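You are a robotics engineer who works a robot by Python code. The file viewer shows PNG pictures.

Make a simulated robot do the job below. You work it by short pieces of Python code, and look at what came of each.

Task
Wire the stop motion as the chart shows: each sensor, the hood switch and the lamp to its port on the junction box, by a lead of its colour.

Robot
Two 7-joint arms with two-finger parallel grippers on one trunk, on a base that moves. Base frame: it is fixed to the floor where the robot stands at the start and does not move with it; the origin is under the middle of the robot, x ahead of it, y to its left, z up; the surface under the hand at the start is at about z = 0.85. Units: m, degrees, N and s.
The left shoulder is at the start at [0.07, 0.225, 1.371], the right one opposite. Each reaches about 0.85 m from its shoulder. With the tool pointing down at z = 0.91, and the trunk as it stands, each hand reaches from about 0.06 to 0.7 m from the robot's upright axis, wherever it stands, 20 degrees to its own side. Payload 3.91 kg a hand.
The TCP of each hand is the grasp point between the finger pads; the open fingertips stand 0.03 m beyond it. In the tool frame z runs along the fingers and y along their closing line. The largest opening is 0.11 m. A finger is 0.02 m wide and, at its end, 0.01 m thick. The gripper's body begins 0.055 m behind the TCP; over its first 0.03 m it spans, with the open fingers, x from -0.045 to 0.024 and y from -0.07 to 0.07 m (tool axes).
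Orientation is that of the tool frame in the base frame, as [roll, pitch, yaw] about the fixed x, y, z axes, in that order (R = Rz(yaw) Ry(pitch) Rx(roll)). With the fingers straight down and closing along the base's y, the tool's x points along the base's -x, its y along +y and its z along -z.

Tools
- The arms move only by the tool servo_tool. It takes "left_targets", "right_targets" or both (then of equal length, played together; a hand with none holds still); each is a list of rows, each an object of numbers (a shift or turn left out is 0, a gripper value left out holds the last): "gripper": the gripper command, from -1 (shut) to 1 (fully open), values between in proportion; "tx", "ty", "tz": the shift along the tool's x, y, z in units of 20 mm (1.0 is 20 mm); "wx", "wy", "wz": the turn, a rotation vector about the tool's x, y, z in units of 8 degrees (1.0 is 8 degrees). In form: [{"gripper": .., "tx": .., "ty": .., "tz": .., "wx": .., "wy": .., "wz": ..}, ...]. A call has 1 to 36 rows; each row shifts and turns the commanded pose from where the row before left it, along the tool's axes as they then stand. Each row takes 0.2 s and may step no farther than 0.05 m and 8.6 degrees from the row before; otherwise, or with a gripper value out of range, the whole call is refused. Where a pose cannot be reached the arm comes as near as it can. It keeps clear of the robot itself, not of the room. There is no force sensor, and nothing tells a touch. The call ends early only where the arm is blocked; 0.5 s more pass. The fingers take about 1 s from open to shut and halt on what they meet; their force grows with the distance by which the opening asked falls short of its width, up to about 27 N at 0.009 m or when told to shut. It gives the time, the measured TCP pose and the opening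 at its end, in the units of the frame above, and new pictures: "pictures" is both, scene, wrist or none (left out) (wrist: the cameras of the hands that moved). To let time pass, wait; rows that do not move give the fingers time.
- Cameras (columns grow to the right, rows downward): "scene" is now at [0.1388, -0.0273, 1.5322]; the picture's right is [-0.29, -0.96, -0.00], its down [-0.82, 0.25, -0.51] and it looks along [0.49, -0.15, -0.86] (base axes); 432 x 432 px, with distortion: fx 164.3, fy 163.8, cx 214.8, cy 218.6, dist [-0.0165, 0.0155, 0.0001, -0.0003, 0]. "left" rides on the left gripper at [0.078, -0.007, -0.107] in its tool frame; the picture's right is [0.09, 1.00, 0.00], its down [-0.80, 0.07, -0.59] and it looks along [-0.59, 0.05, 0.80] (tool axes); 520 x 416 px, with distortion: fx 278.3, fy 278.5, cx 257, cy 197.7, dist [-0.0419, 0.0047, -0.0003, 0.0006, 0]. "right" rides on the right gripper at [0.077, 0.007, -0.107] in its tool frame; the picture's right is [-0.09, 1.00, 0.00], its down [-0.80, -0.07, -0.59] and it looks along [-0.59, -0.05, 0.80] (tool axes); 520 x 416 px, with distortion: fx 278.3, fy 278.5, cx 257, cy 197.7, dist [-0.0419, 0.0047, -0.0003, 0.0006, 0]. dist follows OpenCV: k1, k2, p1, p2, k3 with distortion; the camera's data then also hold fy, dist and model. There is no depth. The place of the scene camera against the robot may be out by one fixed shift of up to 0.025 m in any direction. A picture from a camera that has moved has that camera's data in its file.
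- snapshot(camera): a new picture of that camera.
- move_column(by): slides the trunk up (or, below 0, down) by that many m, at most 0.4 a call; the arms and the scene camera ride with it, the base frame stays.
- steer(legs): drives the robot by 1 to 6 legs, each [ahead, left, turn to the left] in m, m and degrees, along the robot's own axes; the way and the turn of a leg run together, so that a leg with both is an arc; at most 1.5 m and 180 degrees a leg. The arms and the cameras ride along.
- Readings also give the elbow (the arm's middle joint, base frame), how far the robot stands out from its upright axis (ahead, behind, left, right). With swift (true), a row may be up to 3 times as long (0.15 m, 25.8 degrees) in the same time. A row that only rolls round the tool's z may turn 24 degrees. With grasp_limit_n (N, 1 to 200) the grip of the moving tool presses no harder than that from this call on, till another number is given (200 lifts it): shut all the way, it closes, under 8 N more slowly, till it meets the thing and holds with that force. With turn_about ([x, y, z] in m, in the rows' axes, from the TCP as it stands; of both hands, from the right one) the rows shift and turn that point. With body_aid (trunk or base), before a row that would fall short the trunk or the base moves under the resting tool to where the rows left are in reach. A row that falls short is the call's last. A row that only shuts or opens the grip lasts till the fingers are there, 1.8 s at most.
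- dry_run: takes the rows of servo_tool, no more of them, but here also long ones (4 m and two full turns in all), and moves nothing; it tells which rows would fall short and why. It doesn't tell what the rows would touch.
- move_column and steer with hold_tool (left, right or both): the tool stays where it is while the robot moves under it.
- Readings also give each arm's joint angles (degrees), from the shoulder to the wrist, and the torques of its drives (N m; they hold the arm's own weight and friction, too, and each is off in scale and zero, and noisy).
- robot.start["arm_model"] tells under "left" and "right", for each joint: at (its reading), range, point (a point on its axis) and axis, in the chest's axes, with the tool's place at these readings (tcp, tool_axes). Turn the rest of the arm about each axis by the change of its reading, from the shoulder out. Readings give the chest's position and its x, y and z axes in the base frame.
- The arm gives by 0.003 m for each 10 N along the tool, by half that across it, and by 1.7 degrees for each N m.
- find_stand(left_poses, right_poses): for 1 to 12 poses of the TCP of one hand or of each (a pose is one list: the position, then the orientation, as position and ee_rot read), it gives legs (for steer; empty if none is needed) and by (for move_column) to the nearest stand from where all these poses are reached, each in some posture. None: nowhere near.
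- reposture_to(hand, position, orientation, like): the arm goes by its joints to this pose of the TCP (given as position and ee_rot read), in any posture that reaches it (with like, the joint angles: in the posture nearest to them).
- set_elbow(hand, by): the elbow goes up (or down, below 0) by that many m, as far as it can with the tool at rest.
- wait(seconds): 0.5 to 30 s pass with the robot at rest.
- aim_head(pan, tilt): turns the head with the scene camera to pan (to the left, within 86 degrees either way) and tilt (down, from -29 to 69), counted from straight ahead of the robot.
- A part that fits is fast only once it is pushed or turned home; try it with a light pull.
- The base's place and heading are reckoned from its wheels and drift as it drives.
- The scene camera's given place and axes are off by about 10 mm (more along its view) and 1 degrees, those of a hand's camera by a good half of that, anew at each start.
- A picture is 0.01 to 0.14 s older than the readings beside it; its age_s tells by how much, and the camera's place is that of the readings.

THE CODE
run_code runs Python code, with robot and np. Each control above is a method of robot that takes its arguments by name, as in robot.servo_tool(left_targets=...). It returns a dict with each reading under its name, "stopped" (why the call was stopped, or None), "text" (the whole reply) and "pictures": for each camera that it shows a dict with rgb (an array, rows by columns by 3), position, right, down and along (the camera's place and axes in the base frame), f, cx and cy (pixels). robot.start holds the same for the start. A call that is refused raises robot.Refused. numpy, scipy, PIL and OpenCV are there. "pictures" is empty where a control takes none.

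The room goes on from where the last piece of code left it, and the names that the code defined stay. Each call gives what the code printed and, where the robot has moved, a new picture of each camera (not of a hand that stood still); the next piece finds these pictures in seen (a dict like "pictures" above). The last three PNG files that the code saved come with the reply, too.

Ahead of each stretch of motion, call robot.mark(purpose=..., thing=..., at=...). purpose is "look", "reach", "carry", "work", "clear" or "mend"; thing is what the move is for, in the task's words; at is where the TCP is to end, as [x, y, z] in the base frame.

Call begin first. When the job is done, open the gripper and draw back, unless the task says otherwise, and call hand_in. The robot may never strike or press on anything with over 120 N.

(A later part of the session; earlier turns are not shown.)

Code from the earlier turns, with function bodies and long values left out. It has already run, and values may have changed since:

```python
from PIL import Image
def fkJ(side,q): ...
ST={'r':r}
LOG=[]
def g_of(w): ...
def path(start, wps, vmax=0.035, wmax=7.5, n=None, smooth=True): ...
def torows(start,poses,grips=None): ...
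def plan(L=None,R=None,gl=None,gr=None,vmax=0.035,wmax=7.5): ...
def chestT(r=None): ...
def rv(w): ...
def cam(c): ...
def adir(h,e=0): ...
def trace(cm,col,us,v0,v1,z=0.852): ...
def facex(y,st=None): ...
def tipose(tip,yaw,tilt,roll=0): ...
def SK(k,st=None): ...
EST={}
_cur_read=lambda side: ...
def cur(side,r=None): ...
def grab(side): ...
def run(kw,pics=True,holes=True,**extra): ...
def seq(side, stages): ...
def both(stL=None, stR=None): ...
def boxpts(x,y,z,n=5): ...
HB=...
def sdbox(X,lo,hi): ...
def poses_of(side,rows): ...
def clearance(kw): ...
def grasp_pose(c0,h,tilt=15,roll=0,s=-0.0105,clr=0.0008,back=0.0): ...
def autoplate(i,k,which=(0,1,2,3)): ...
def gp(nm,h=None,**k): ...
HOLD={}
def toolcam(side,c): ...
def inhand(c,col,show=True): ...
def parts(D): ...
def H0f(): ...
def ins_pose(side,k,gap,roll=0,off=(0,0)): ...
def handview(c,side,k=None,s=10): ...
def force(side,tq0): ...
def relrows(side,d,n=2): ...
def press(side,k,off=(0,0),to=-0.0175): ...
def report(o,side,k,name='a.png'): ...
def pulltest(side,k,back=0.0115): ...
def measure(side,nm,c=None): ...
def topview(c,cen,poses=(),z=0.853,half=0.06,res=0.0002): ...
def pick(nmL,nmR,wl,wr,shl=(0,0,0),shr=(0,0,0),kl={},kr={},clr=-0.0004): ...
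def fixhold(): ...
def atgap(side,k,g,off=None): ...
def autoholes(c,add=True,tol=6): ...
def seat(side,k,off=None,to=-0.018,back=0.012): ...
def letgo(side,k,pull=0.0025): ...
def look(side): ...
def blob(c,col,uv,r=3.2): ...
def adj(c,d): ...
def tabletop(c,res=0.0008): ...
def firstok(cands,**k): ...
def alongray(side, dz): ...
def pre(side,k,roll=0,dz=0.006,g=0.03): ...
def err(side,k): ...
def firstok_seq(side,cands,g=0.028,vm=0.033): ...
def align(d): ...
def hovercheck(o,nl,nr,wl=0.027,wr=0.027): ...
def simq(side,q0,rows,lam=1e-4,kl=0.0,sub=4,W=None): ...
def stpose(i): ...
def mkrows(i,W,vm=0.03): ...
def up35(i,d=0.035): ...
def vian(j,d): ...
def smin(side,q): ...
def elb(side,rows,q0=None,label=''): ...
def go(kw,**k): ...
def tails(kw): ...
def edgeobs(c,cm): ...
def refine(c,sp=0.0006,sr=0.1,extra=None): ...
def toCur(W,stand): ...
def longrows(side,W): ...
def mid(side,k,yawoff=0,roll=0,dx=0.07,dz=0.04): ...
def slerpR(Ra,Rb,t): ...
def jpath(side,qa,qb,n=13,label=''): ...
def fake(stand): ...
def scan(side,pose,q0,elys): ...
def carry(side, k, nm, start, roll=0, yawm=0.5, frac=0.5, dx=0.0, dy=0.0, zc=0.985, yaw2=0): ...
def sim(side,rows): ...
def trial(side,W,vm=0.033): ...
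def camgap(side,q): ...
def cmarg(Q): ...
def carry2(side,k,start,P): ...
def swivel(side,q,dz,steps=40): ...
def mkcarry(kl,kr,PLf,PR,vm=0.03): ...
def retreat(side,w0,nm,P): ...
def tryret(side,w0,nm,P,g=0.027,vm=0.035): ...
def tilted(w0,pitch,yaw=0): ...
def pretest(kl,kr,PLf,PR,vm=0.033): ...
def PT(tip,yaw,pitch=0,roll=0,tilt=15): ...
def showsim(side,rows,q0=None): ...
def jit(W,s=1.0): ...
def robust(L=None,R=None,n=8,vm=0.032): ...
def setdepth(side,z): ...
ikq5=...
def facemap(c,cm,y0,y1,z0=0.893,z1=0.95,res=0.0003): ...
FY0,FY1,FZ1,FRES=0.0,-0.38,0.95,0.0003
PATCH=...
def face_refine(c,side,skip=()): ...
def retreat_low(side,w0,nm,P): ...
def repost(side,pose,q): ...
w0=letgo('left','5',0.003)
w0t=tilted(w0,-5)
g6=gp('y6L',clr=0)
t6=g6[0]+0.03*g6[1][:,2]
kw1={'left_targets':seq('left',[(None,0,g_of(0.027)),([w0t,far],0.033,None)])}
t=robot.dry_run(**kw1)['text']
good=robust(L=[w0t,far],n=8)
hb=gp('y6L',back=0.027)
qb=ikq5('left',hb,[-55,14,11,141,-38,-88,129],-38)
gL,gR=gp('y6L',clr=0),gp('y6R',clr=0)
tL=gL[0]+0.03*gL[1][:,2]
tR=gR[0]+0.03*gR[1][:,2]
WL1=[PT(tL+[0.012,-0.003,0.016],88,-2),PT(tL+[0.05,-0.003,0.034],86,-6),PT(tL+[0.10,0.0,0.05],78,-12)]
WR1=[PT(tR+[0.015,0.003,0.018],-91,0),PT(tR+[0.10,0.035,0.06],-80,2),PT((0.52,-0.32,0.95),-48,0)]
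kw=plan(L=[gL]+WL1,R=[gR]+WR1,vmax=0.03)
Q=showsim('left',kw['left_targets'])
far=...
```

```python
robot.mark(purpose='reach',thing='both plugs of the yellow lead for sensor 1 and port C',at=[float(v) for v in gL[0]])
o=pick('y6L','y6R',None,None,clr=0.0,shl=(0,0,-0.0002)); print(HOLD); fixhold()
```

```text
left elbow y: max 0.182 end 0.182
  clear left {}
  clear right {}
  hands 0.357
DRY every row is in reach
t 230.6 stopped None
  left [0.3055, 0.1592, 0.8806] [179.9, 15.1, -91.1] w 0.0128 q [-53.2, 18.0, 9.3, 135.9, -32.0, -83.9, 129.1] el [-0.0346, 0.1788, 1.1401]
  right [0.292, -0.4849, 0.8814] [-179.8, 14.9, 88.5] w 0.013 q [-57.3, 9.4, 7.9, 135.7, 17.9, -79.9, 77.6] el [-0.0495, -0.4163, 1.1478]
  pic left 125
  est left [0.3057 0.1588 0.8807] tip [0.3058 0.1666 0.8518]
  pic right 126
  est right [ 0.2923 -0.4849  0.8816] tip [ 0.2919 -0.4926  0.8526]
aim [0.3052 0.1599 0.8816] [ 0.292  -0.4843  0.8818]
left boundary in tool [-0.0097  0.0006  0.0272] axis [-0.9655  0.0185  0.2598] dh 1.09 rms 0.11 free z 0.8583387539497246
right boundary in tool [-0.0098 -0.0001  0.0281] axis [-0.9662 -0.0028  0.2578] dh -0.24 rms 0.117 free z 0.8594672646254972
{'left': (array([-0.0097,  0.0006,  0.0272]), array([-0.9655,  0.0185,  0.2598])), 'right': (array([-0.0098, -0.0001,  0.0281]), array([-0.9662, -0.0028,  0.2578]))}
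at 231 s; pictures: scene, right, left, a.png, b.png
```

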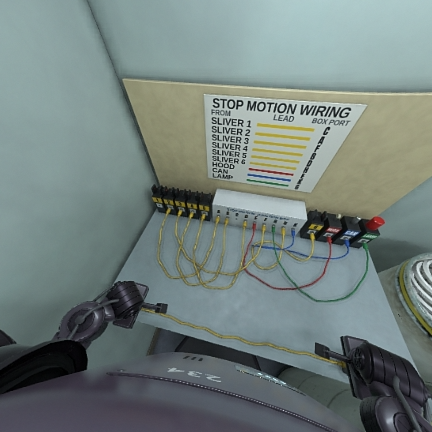

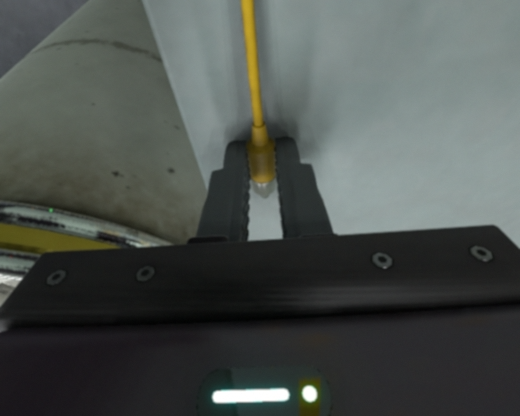

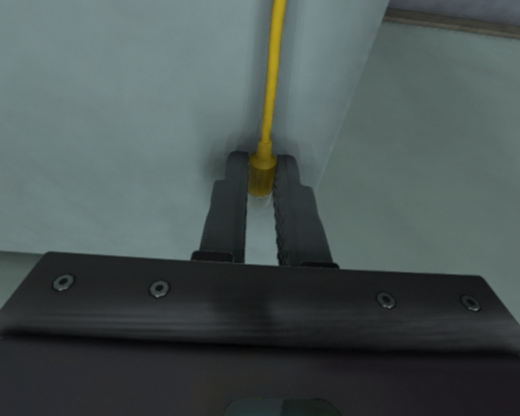

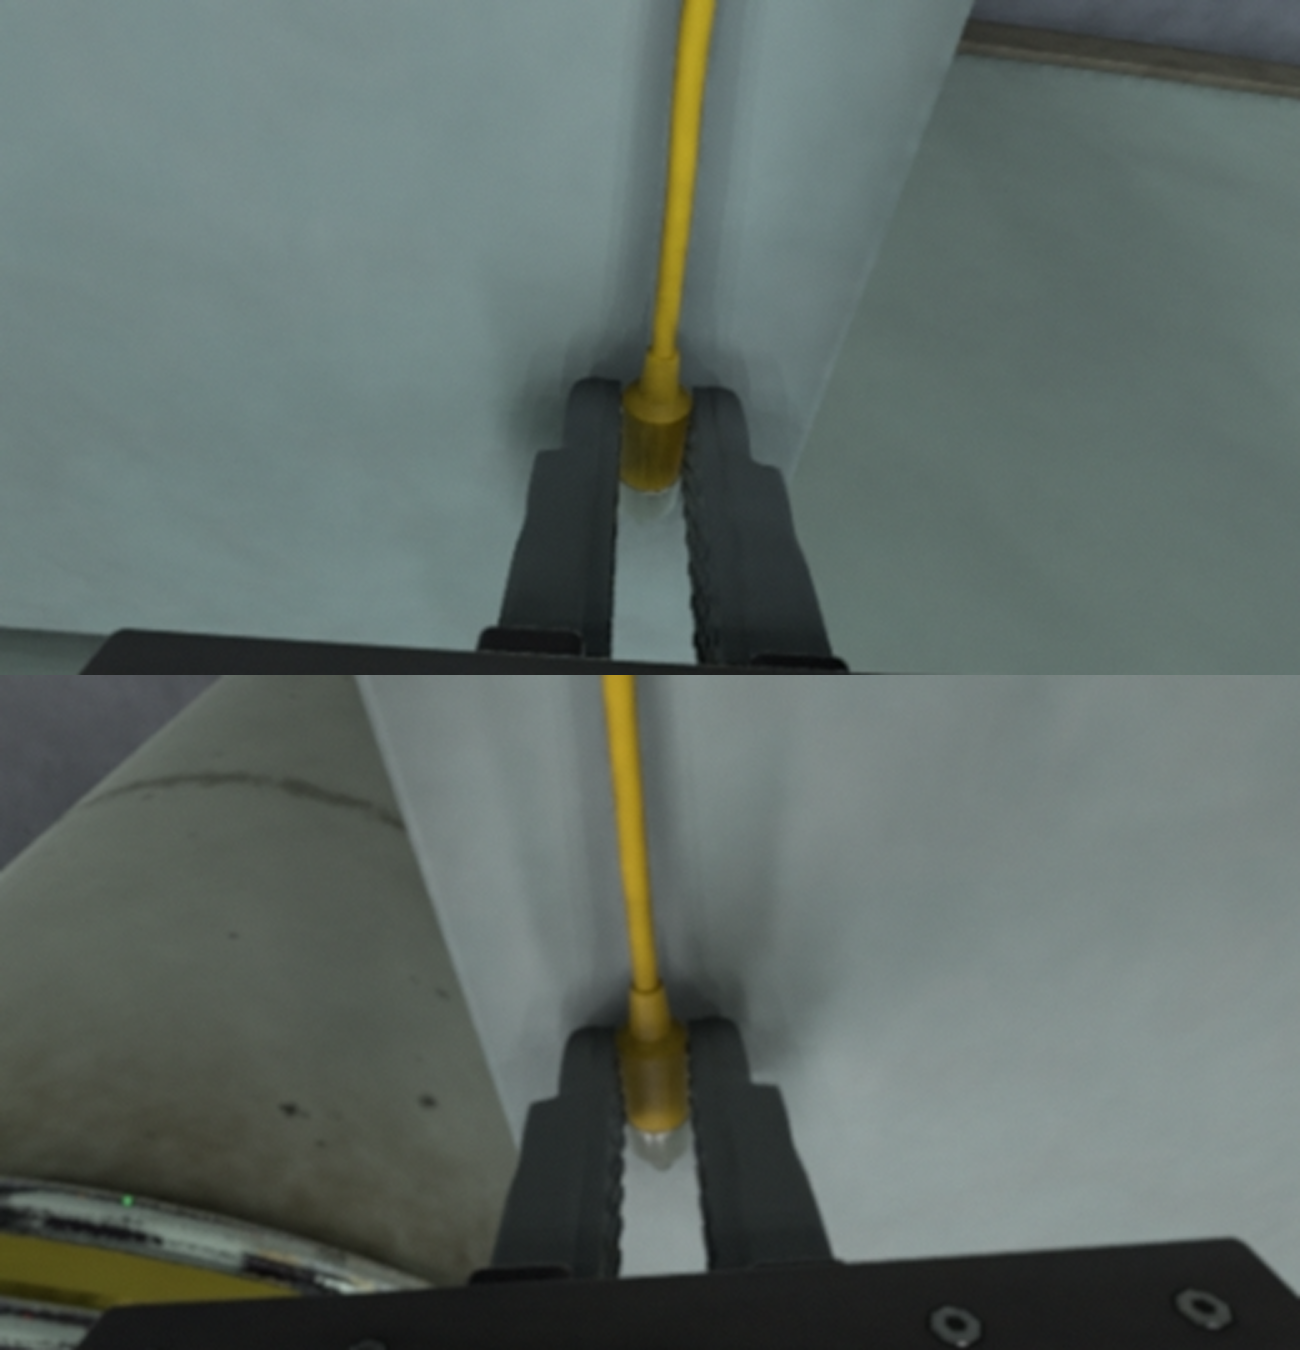

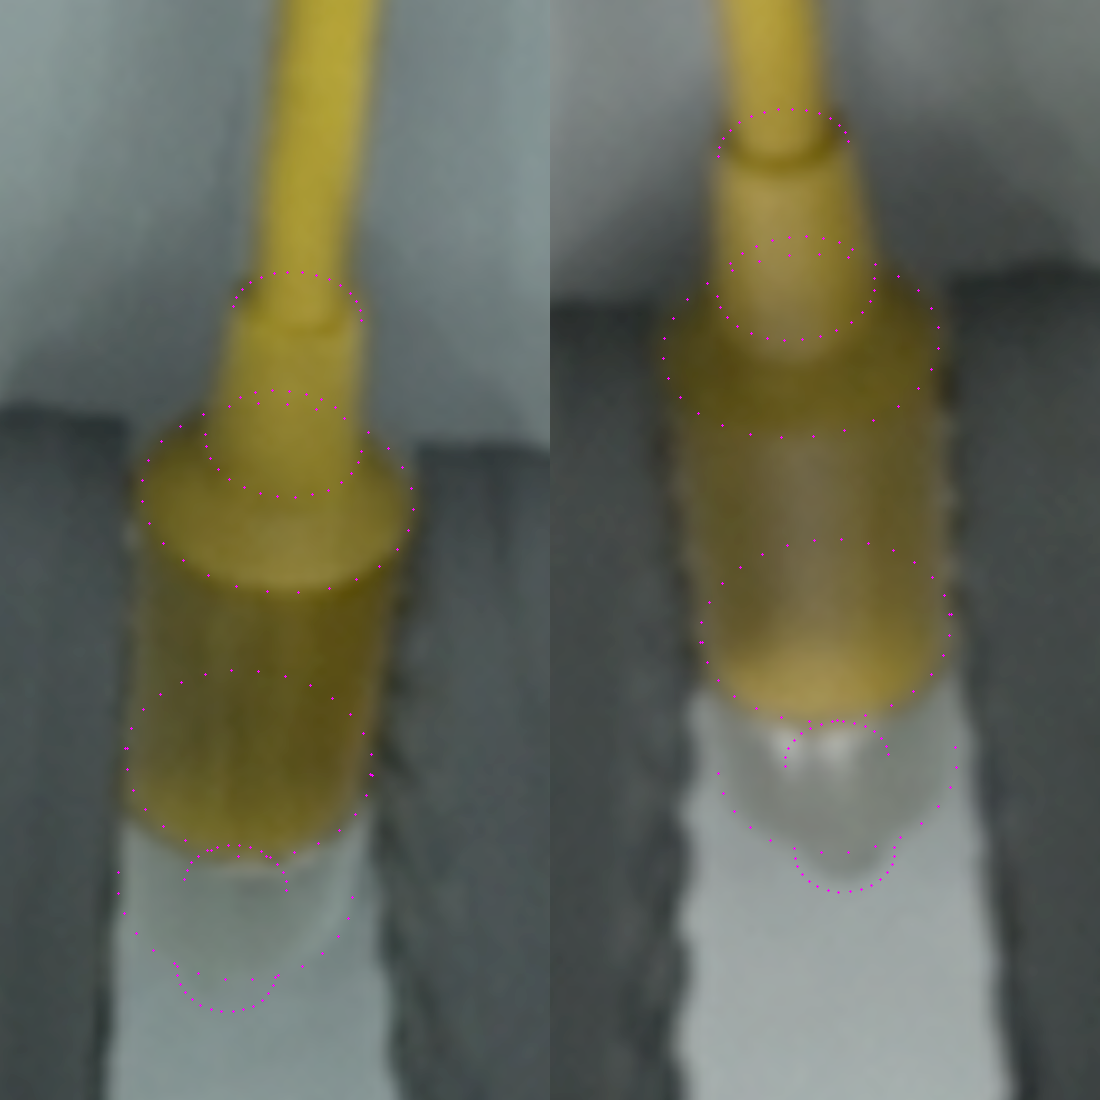

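```python
setdepth('left',0.0279); setdepth('right',0.0287)
tL=cur('left')[0]+0.03*cur('left')[1][:,2]; tR=cur('right')[0]+0.03*cur('right')[1][:,2]
WL1=[PT(tL+[0.012,-0.003,0.016],88,-2),PT(tL+[0.055,-0.003,0.038],86,-6),PT(tL+[0.115,0.0,0.062],76,-13)]
WR1=[PT(tR+[0.015,0.003,0.018],-91,0),PT(tR+[0.105,0.03,0.06],-80,0),PT((0.53,-0.31,0.95),-46,-3)]
kw=plan(L=WL1,R=WR1,vmax=0.03); t=robot.dry_run(**kw)['text']; print(t[:200]); Q=showsim('left',kw['left_targets']); QR=showsim('right',kw['right_targets']); tails(kw); good=robust(WL1,WR1,n=8,vm=0.03)
far=carry2('left','1',cur('left'),dict(yaw2=6,pf=-7,fz=0.032,fy=-0.015,roll=6))[2]
qf=ikq5('left',far,[5,3,20,105,-8,-90,-6],-8)
def wallext(qa,qb):
    cp,cR=chestT(); A=np.vstack(list(HB.values())); out=[]
    for q in np.linspace(qa,qb,15):
        a,B,J,pt=fkJ('left',q); out.append(((cR@a+cp)+A@(cR@B).T)[:,1].max())
    return np.round(out,3)
jpath('left',Q[-1],qf,n=9); print('hand y max',wallext(Q[-1],qf))
E=sim('left',kw['left_targets'])[1]
if good and 'every' in t and Q[:,5].min()>-87.5 and E[:,1].max()<0.2:
    robot.mark(purpose='carry',thing='yellow lead to sensor 1 and port C',at=[float(v) for v in ins_pose('left','1',0.011,6)[0]])
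    run(kw,pics=False); print('off by',np.abs(np.array(ST['r']['left_joint angles'])-Q[-1]).max(),np.abs(np.array(ST['r']['right_joint angles'])-QR[-1]).max())
```

```text
every row is in reach
     q4 [136 138 139 139 139 139 139 139 139 139 139 139]
     q5 [-32 -32 -33 -33 -33 -33 -33 -34 -35 -35 -35 -36]
     q6 [-84 -84 -85 -86 -86 -87 -87 -86 -85 -84 -84 -83]
     q7 [129 128 127 125 124 122 121 120 118 117 116 116]
     el y [0.18 0.18 0.17 0.17 0.16 0.16 0.16 0.16 0.16 0.16 0.16 0.17] cam 412.1
     q4 [137 138 138 137 136 135 134 132 130 128 125 124]
     q5 [18 17 16 14 12 10  8  5  3  1 -1 -2]
     q6 [ -83  -88  -92  -97 -100 -102 -103 -105 -106 -107 -107 -107]
     q7 [78 80 80 79 79 80 81 80 79 78 76 75]
     el y [-0.43 -0.45 -0.46 -0.47 -0.47 -0.48 -0.48 -0.48 -0.47 -0.46 -0.45 -0.45] cam 156.0
  tails 0.612 [0.609 0.601 0.593 0.587 0.576 0.555 0.534 0.515 0.495 0.476 0.458 0.45 ]
   jittered: 0 of 8 fail []
 q [  4.   2.  18. 108.  -8. -90.  -6.]
   tip x [0.42 0.45 0.47 0.5  0.52 0.55 0.58 0.6  0.63] 
   tip y [0.17 0.18 0.2  0.21 0.22 0.23 0.23 0.23 0.23] 
   tip z [0.915 0.914 0.915 0.916 0.919 0.923 0.928 0.935 0.943] 
   el y [0.17 0.16 0.15 0.14 0.14 0.13 0.12 0.11 0.1 ] 
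   chest x [-0.1  -0.08 -0.06 -0.03 -0.    0.02  0.05  0.08  0.11] 
   chest y [0.31 0.3  0.29 0.28 0.27 0.27 0.26 0.25 0.24]
hand y max [0.204 0.216 0.227 0.238 0.247 0.256 0.263 0.27  0.275 0.28  0.283 0.284 0.284 0.283 0.28 ]
t 233.6 stopped None
  left [0.4121, 0.1601, 0.9425] [-166.1, 17.7, -100.1] w 0.0128 q [-40.2, 14.3, 12.9, 139.3, -35.8, -82.5, 115.6] el [0.0134, 0.1638, 1.0877]
  right [0.5229, -0.302, 0.9781] [177.7, 17.3, 133.4] w 0.013 q [-2.4, 17.3, -24.1, 123.8, -3.7, -107.0, 76.6] el [0.1928, -0.4459, 1.0366]
off by 0.8769604189701283 1.9574370407275201
at 234 s; pictures: scene, right, left
```

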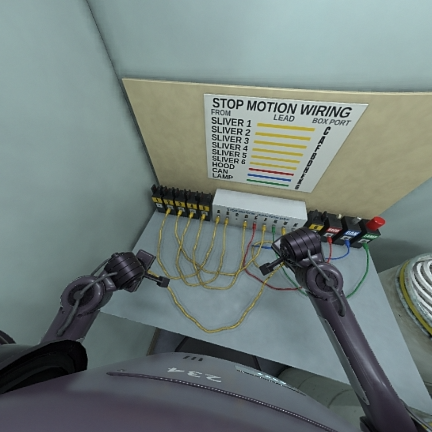

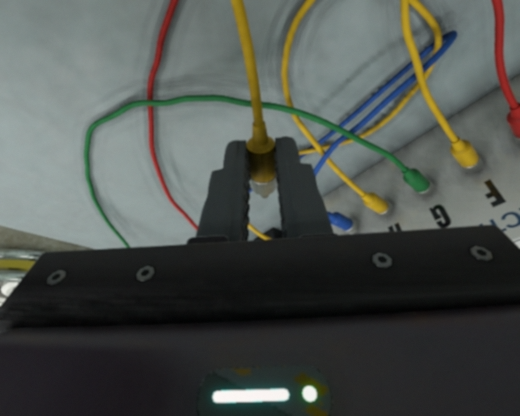

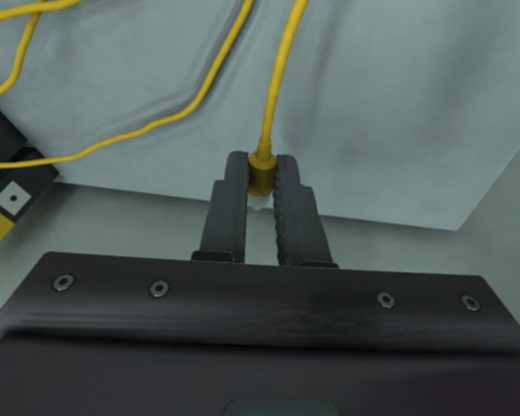

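```python
repost('left',far,qf); print(ST['r']['stands out'],'-> left extent y',round(ST['r']['robot x, y, heading'][1]+ST['r']['stands out'][2],3))
WL=pre('left','1',6); WR=[PT((0.59,-0.215,0.955),-22,-3),PT((0.637,-0.13,0.945),0,-3)]+pre('right','C')
kw=plan(L=WL,R=WR,vmax=0.03)
print(len(kw['left_targets']),robot.dry_run(**kw)['text'][:200]); showsim('left',kw['left_targets']); showsim('right',kw['right_targets']); tails(kw)
good=robust(WL+[ins_pose('left','1',-0.012,6)],WR+[ins_pose('right','C',-0.012)],n=8,vm=0.03); good=robust(WL,WR,n=8,vm=0.03); clearance(kw)
```

```text
t 237.2 stopped None
  left [0.6143, 0.2294, 0.9707] [173.2, 21.9, -176.8] w 0.0129 q [3.4, 1.6, 19.7, 109.1, -10.8, -89.9, -4.5] el [0.2198, 0.1014, 1.0283]
  right [0.5233, -0.3021, 0.9778] [177.8, 17.2, 133.2] w 0.013 q [-2.5, 17.5, -24.2, 124.0, -3.7, -107.0, 76.8] el [0.1921, -0.4494, 1.0371]
[0.524, 0.265, 0.416, 0.377] -> left extent y 0.274
10 every row is in reach
     q4 [108 106 104 101  98  95  92  90  89  88]
     q5 [-11 -11 -12 -12 -13 -13 -13 -13 -13 -13]
     q6 [-90 -90 -90 -91 -91 -91 -91 -90 -89 -89]
     q7 [-5 -6 -6 -7 -8 -9 -9 -9 -9 -9]
     el y [0.1  0.1  0.11 0.11 0.11 0.11 0.12 0.12 0.12 0.12] cam 5.7
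     q4 [122 119 115 111 107 102  96  90  82  78]
     q5 [ -5  -7  -9 -11 -13 -15 -18 -18 -17 -17]
     q6 [-107 -106 -105 -104 -102 -100  -97  -95  -92  -90]
     q7 [75 72 68 64 60 56 52 51 50 50]
     el y [-0.44 -0.42 -0.41 -0.39 -0.38 -0.36 -0.34 -0.33 -0.32 -0.32] cam 77.4
  tails 0.53 [0.517 0.495 0.474 0.453 0.432 0.411 0.39  0.374 0.366 0.366]
   jittered: 0 of 8 fail []
   jittered: 0 of 8 fail []
  clear left {}
  clear right {}
  hands 0.234
at 237 s; pictures: scene, left
```

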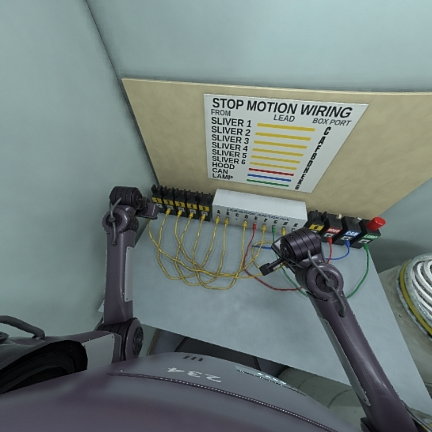

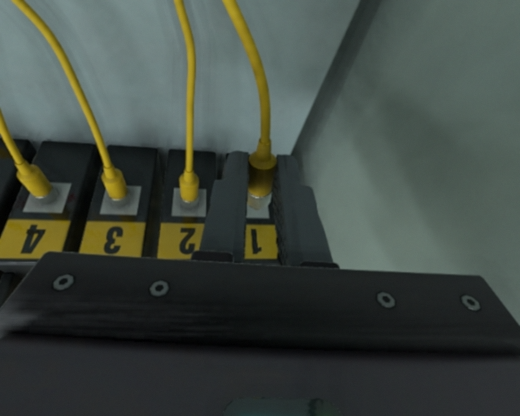

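```python
kw=plan(L=WL,R=WR,vmax=0.026)
robot.mark(purpose='carry',thing='yellow lead to sensor 1 and port C',at=[float(v) for v in WR[-1][0]])
o=go(kw)
if o:
    PATCH.pop('holeD',None)
    face_refine(o['right'],'right',skip=('B',)); print(ST['r']['stands out'])
    Image.fromarray(np.hstack([handview(o['left'],'left','1'),handview(o['right'],'right','C')])).save('b.png')
    Image.fromarray(np.vstack([facemap(LOG[115],cam(LOG[115]),FY0,FY1),facemap(o['right'],cam(o['right']),FY0,FY1)])).save('c.png')
```

```text
left elbow y: max 0.124 end 0.124
  clear left {}
  clear right {}
  hands 0.234
DRY every row is in reach
t 240.7 stopped None
  left [0.6763, 0.2428, 0.9334] [174.1, 15.4, 177.5] w 0.0129 q [16.1, 5.6, 18.9, 88.4, -12.7, -88.7, -9.0] el [0.2815, 0.1204, 1.0435]
  right [0.667, -0.1216, 0.9373] [180.0, 15.0, 179.3] w 0.013 q [24.5, -5.7, -30.7, 79.8, -15.9, -90.8, 47.9] el [0.3263, -0.3264, 1.0583]
  pic left 127
   refine 127 [-0.12  0.32  0.22] [-0.01  0.   -0.  ] holes 0 edges 41 rms 0.18
  est left [0.6757 0.243  0.9341] tip [0.6837 0.2457 0.9053]
  pic right 128
    128 C [268.74 201.34] d [0.31 0.26]
   refine 128 [-0.22 -0.12 -0.41] [-0.03  0.02  0.01] holes 0 edges 15 rms 0.14
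  est right [ 0.6665 -0.121   0.9375] tip [ 0.6742 -0.1212  0.9086]
   face {'A': (np.float64(0.03), np.float64(0.02)), 'F': (np.float64(0.01), np.float64(-0.0)), 'G': (np.float64(0.01), np.float64(-0.01)), 'holeC': (np.float64(-0.1), np.float64(-0.04))} [ 0.13 -0.27 -0.32]
[0.59, 0.265, 0.434, 0.283]
   left 1 gap 8.4 mm lateral -0.98 vertical 0.71 axis [0.07 0.44]
   right C gap 10.2 mm lateral -2.40 vertical 3.02 axis [0.39 0.06]
at 241 s; pictures: scene, right, left, a.png, b.png, c.png
```

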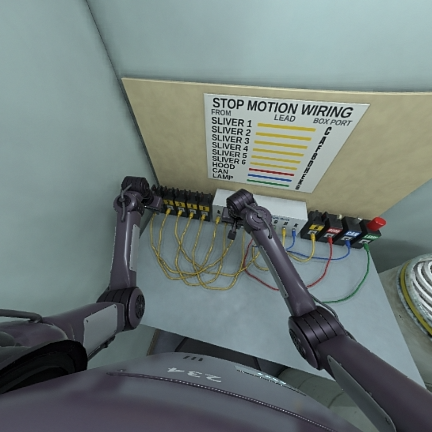

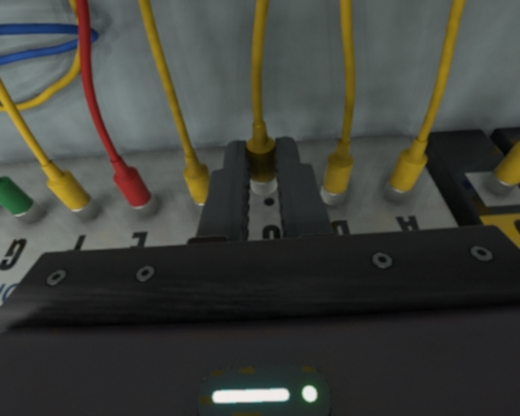

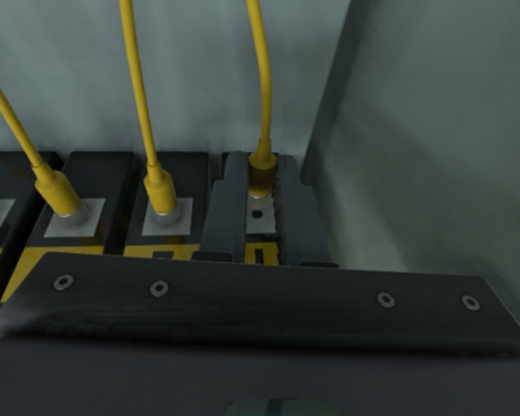

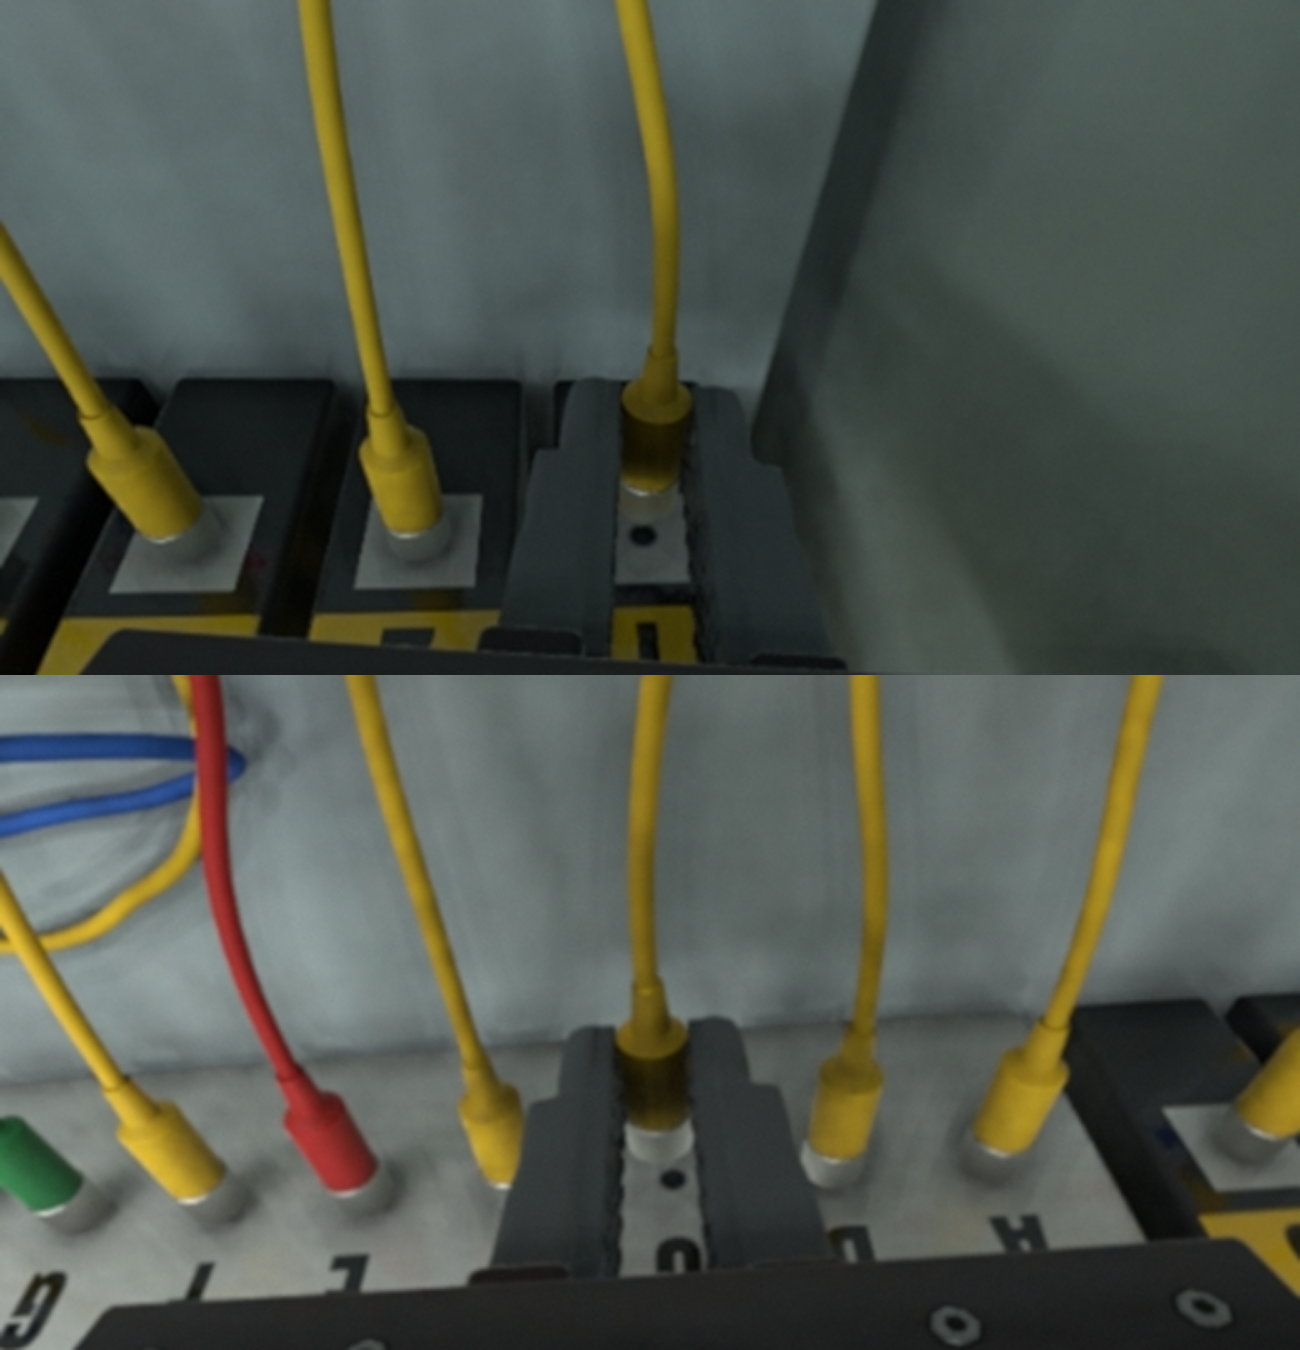

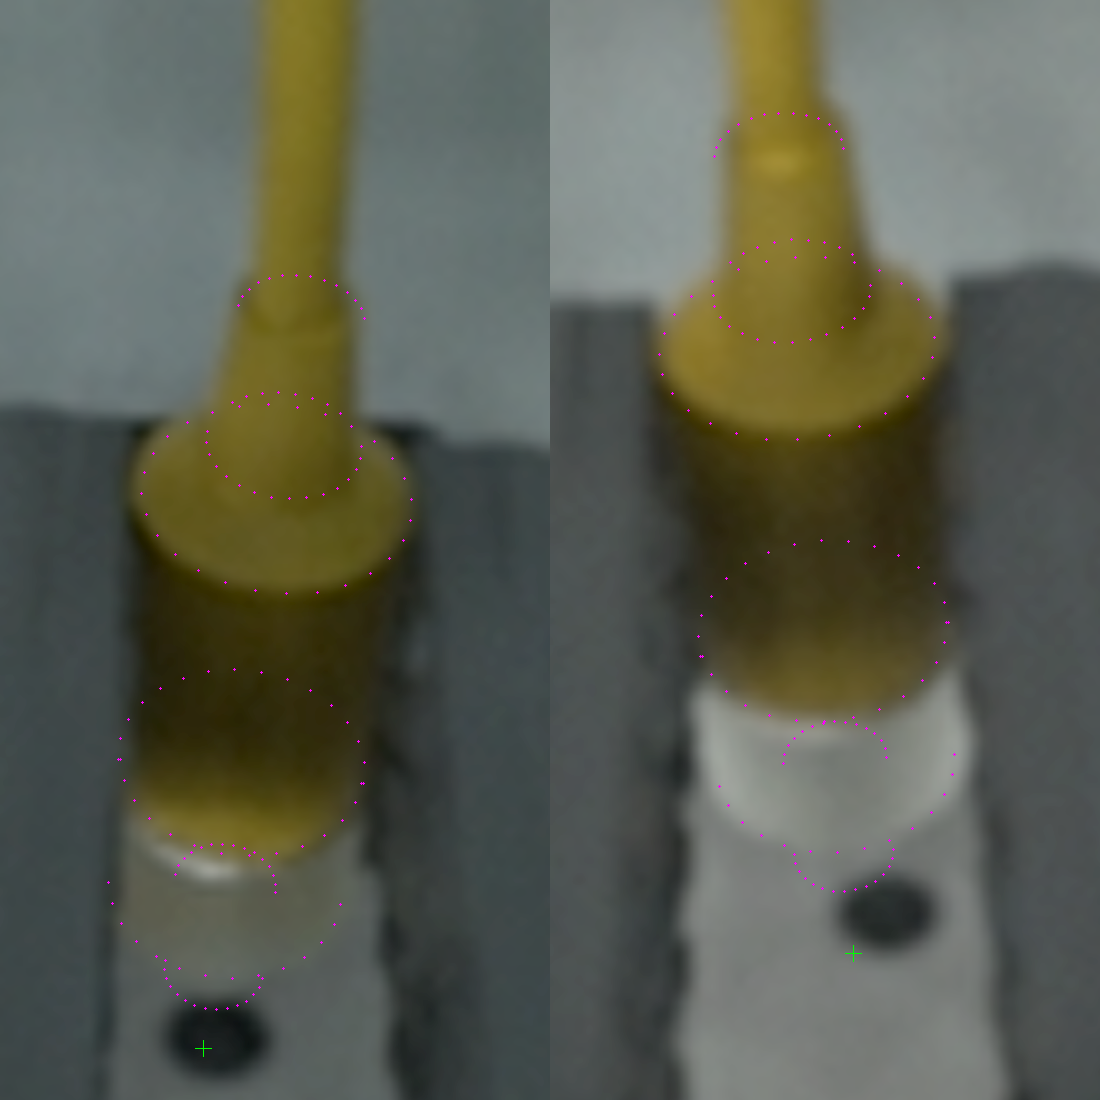

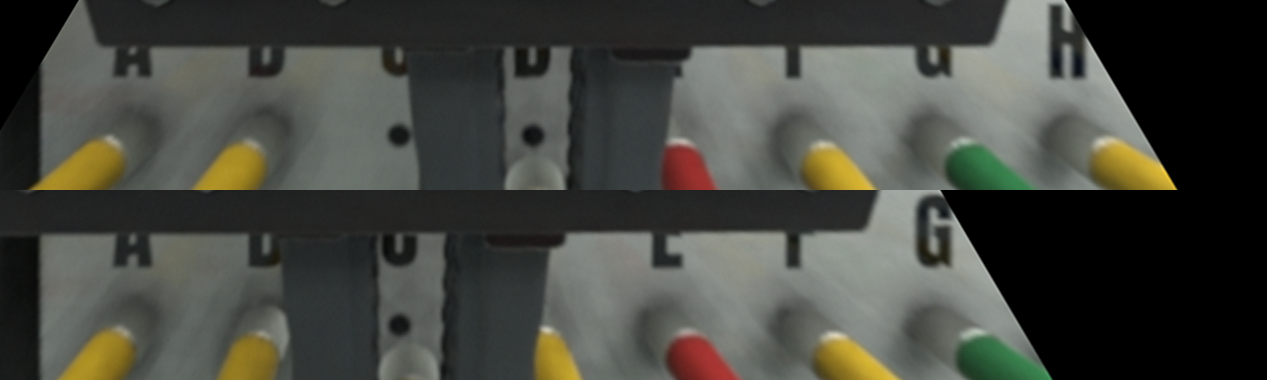

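```python
TEMPL=facemap(o['right'],cam(o['right']),FY0,FY1).astype(np.float32).mean(2)
PATCH={'A':(132,70,26,14),'Cl':(399,72,15,14),'E':(666,70,26,14),'F':(793,70,20,14),'G':(933,66,26,22)}
robot.mark(purpose='carry',thing='yellow lead plugs up to the holes of sensor 1 and port C',at=[float(v) for v in atgap('right','C',0.003)[0]])
o=align({'left':'1','right':'C'}); face_refine(o['right'],'right')
Image.fromarray(np.hstack([handview(o['left'],'left','1'),handview(o['right'],'right','C')])).save('b.png')
```

```text
t 241.6 stopped None
  left [0.6801, 0.2431, 0.9318] [174.1, 15.4, 177.5] w 0.0128 q [16.8, 5.9, 18.5, 87.2, -12.5, -88.2, -8.8] el [0.289, 0.1187, 1.0448]
  right [0.6737, -0.1182, 0.9346] [180.0, 15.0, 179.3] w 0.013 q [25.8, -6.2, -30.8, 77.3, -15.6, -89.7, 47.8] el [0.3308, -0.3192, 1.0638]
  pic left 129
   refine 129 [-0.53  0.52  0.69] [-0.06  0.    0.  ] holes 0 edges 44 rms 0.73
  est left [0.6804 0.2432 0.933 ] tip [0.6885 0.2459 0.9043]
  pic right 130
   refine 130 [-0.63 -0.02 -0.68] [-0.04  0.03  0.04] holes 0 edges 14 rms 0.16
  est right [ 0.6738 -0.1183  0.9343] tip [ 0.6815 -0.1184  0.9053]
   left 1 gap 3.7 mm lateral -0.74 vertical -0.39 axis [0.09 0.42]
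   right C gap 3.3 mm lateral 0.59 vertical -0.38 axis [0.41 0.  ]
   face {'A': (np.float64(0.02), np.float64(-0.04)), 'Cl': (np.float64(-0.03), np.float64(0.05)), 'E': (np.float64(-0.0), np.float64(0.01)), 'F': (np.float64(-0.02), np.float64(-0.05))} [-0.42 -0.17 -0.57]
   left 1 gap 3.7 mm lateral -0.74 vertical -0.39 axis [0.09 0.42]
   right C gap 3.1 mm lateral 0.45 vertical -0.25 axis [0.37 0.02]
at 242 s; pictures: scene, right, left, b.png
```

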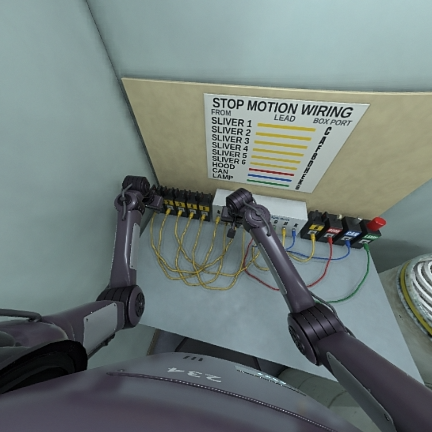

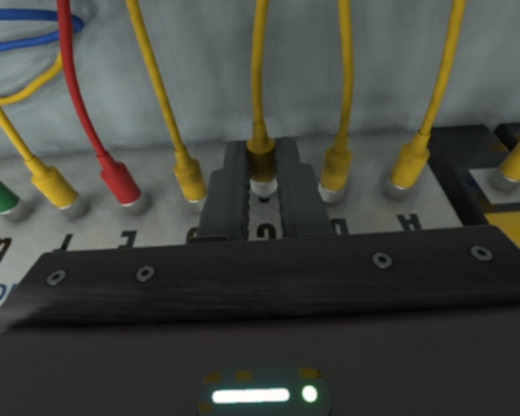

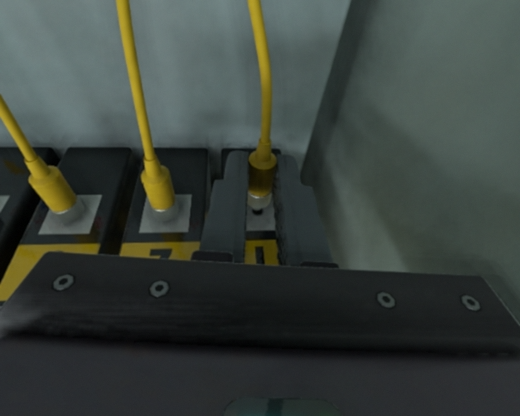

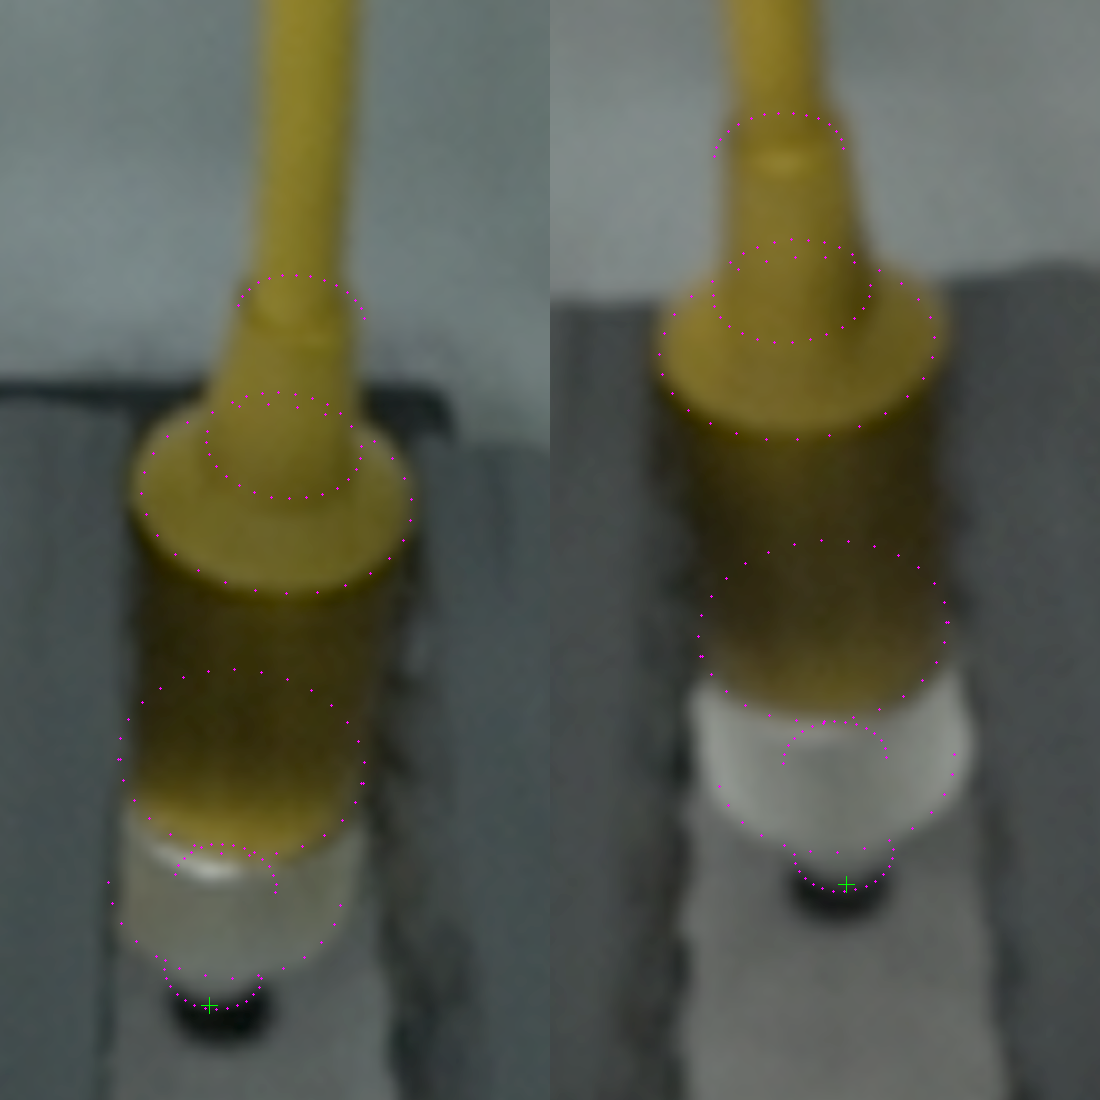

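```python
robot.mark(purpose='work',thing='yellow lead plug into port C: press home and pull lightly',at=[float(v) for v in atgap('right','C',-0.009)[0]])
o=seat('right','C',back=0.0135)
if o: face_refine(o['right'],'right'); Image.fromarray(handview(o['right'],'right','C')).save('a.png')
```

```text
DRY every row is in reach
t 244.0 stopped None
  left [0.6817, 0.2435, 0.9325] [174.4, 14.9, 177.4] w 0.0128 q [17.2, 6.0, 18.6, 86.8, -12.6, -88.7, -8.9] el [0.2928, 0.1246, 1.0449]
  right [0.6846, -0.1186, 0.9345] [179.9, 15.2, 179.0] w 0.013 q [27.3, -6.4, -30.8, 75.4, -15.0, -88.7, 47.5] el [0.3394, -0.3222, 1.0697]
  pic right 131
   refine 131 [ 0.52 -0.12  0.38] [ 0.02 -0.02 -0.03] holes 0 edges 12 rms 0.15
  est right [ 0.6849 -0.1191  0.9339] tip [ 0.6928 -0.1192  0.905 ]
   right C gap -7.9 mm lateral -0.25 vertical -0.54 axis [0.05 0.34]
   force [-8.5  0.7  1. ]
   face {'A': (np.float64(0.01), np.float64(-0.05)), 'Cl': (np.float64(-0.02), np.float64(0.09)), 'E': (np.float64(0.0), np.float64(-0.02)), 'F': (np.float64(0.02), np.float64(0.0))} [1.25 0.03 0.59]
   right C gap -8.7 mm lateral -0.07 vertical -0.34 axis [0.1  0.33]
at 244 s; pictures: scene, right, a.png
```

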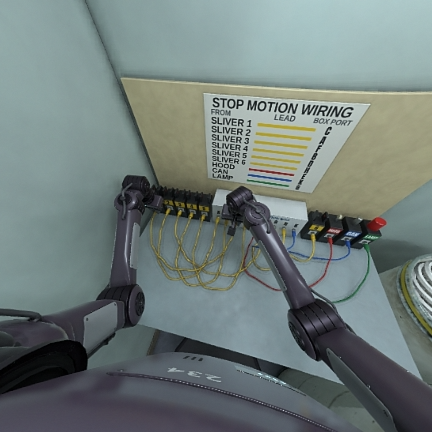

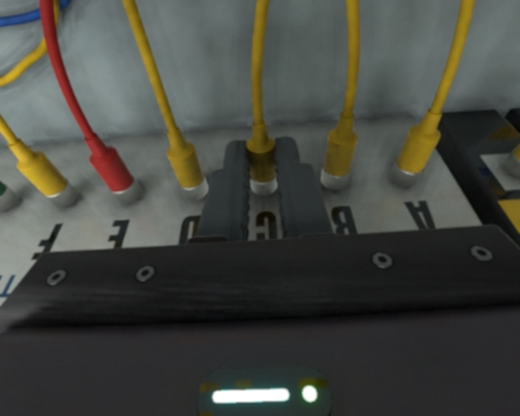

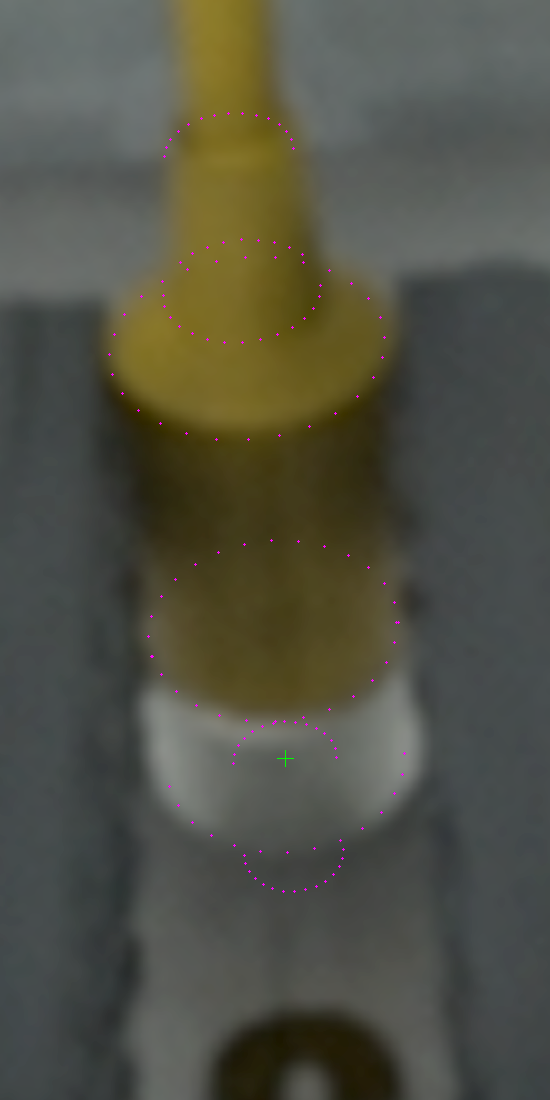

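```python
w0=letgo('right','C',0.0035)
for yaw,tilt in((-20,32),(-28,32),(-28,38)):
    W=[w0,tilted((w0[0]+[-0.045,-0.01,0.015],w0[1]),-2,-3),PT((0.49,-0.37,0.985),yaw,tilt=tilt)]
    kw={'right_targets':seq('right',[(None,0,g_of(0.027)),(W[:2],0.03,None),(W[2:],0.036,g_of(0.06))])}
    rows=seq('right',[(None,0,g_of(0.027)),(W,0.035,None)]); rows[6]['gripper']=float(g_of(0.06)); kw={'right_targets':rows}
    t=robot.dry_run(**kw)['text']; print(yaw,tilt,len(rows),t[:120]); Q=showsim('right',rows); good=robust(R=W,n=8,vm=0.035)
    if good and 'every' in t: break
if good and 'every' in t:
    robot.mark(purpose='clear',thing='yellow lead plug in port C',at=[float(v) for v in W[-1][0]])
    clearance(kw); run(kw,pics=False)
    c=look('left'); print(np.round(err('left','1')*1000,2)); Image.fromarray(handview(c,'left','1')).save('b.png')
```

```text
-20 32 13 every row is in reach
     q4 [ 75  79  86  95 103 110 116 122 128 133 138 143 143]
     q5 [-15 -15 -15 -14 -14 -14 -14 -13 -13 -12 -10  -9 -46]
     q6 [ -89  -92  -96  -99 -100 -101 -100 -100  -98  -96  -93  -89  -88]
     q7 [48 47 49 52 53 54 56 57 58 59 61 62 79]
     el y [-0.32 -0.32 -0.32 -0.34 -0.36 -0.38 -0.41 -0.43 -0.46 -0.48 -0.51 -0.53 -0.46] cam 69.6
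   jittered: 0 of 8 fail []
  clear right {('body', 'box'): (np.float64(0.0193), 0), ('body', 'fork'): (np.float64(0.0147), 0)}
  hands 0.234
t 247.3 stopped None
  left [0.6813, 0.2429, 0.9334] [174.3, 14.9, 177.4] w 0.0128 q [17.5, 6.2, 18.4, 86.1, -12.5, -88.5, -8.8] el [0.2891, 0.122, 1.0472]
  right [0.4741, -0.3642, 1.0123] [180.0, 31.9, 160.3] w 0.06 q [-27.1, 27.8, -4.9, 144.2, -25.2, -87.4, 68.3] el [0.083, -0.5035, 1.0802]
   refine 132 [-0.74  0.95  0.15] [-0.    0.01 -0.03] holes 0 edges 43 rms 0.23
[ 3.07 -0.91 -1.03]
   left 1 gap 3.1 mm lateral -0.91 vertical -1.03 axis [-0.02 -0.09]
at 247 s; pictures: scene, right, b.png
```

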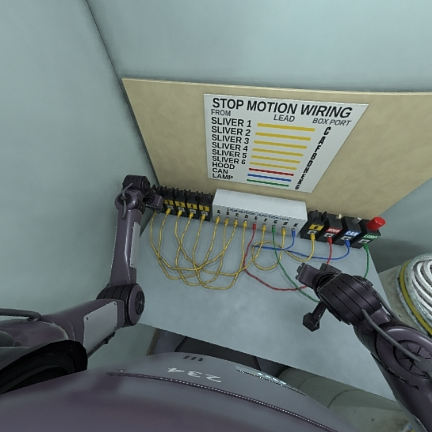

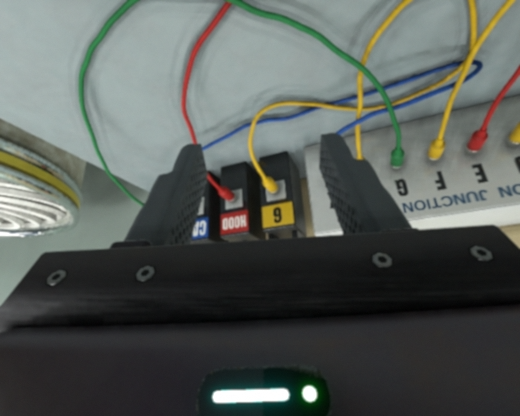

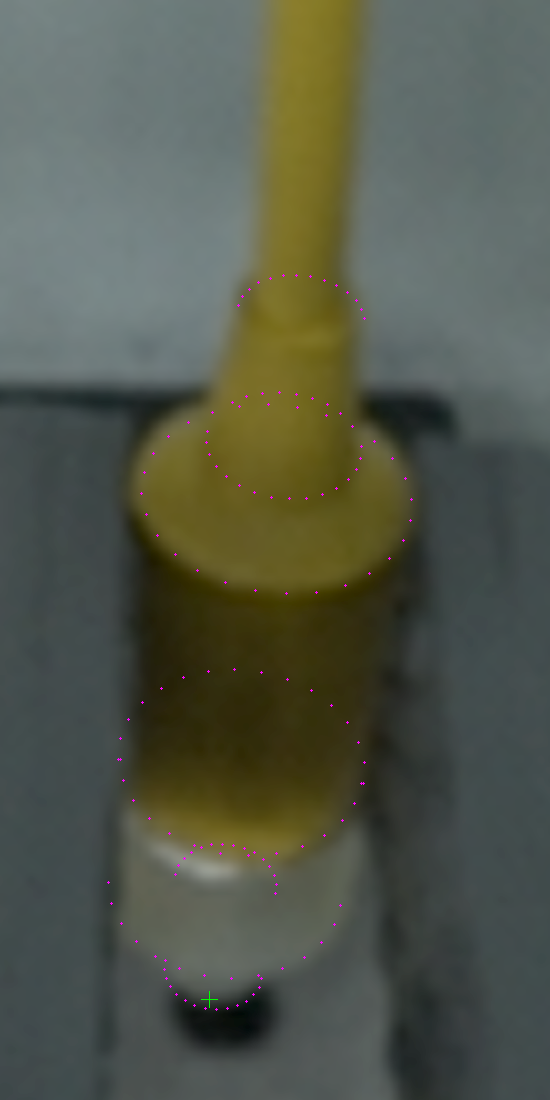

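```python
robot.mark(purpose='work',thing='yellow lead plug into sensor 1: press home and pull lightly',at=[float(v) for v in atgap('left','1',-0.009)[0]])
o=run({'left_targets':torows(cur('left'),[atgap('left','1',0.002,off=(-0.0002,0.0))])}); e=err('left','1'); print(np.round(e*1000,2))
Image.fromarray(handview(o['left'],'left','1')).save('b.png')
if np.hypot(e[1],e[2])<0.0013: o=seat('left','1',back=0.013)
```

```text
t 247.9 stopped None
  left [0.683, 0.2442, 0.9357] [174.4, 14.9, 177.4] w 0.0128 q [17.9, 6.2, 18.6, 85.8, -12.5, -88.6, -9.0] el [0.2922, 0.1232, 1.05]
  right [0.4727, -0.3639, 1.0119] [179.9, 31.7, 160.3] w 0.06 q [-27.3, 27.7, -4.7, 144.4, -25.1, -87.5, 68.0] el [0.0846, -0.5028, 1.0782]
  pic left 133
   refine 133 [-0.72  0.58 -0.61] [ 0.02  0.02 -0.01] holes 0 edges 43 rms 0.21
  est left [0.6825 0.2443 0.934 ] tip [0.6903 0.2469 0.9052]
[1.89 0.28 0.2 ]
   left 1 gap 1.9 mm lateral 0.28 vertical 0.20 axis [-0.04 -0.08]
DRY every row is in reach
t 250.2 stopped None
  left [0.6924, 0.2448, 0.9342] [173.9, 15.4, 177.1] w 0.0128 q [18.8, 6.8, 17.7, 84.4, -12.2, -87.7, -8.6] el [0.2998, 0.1257, 1.0507]
  right [0.4751, -0.3644, 1.0122] [-180.0, 31.7, 160.2] w 0.06 q [-27.2, 27.7, -4.8, 144.3, -25.1, -87.5, 68.0] el [0.0807, -0.5033, 1.0767]
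  pic left 134
   refine 134 [-0.   -0.42 -0.47] [-0.03  0.01  0.05] holes 0 edges 42 rms 0.25
  est left [0.6919 0.2439 0.934 ] tip [0.7    0.2467 0.9052]
   left 1 gap -7.8 mm lateral 0.16 vertical 0.41 axis [-0.16  0.32]
   force [-3.5 -3.3  0.8]
at 250 s; pictures: scene, left, b.png, a.png
```

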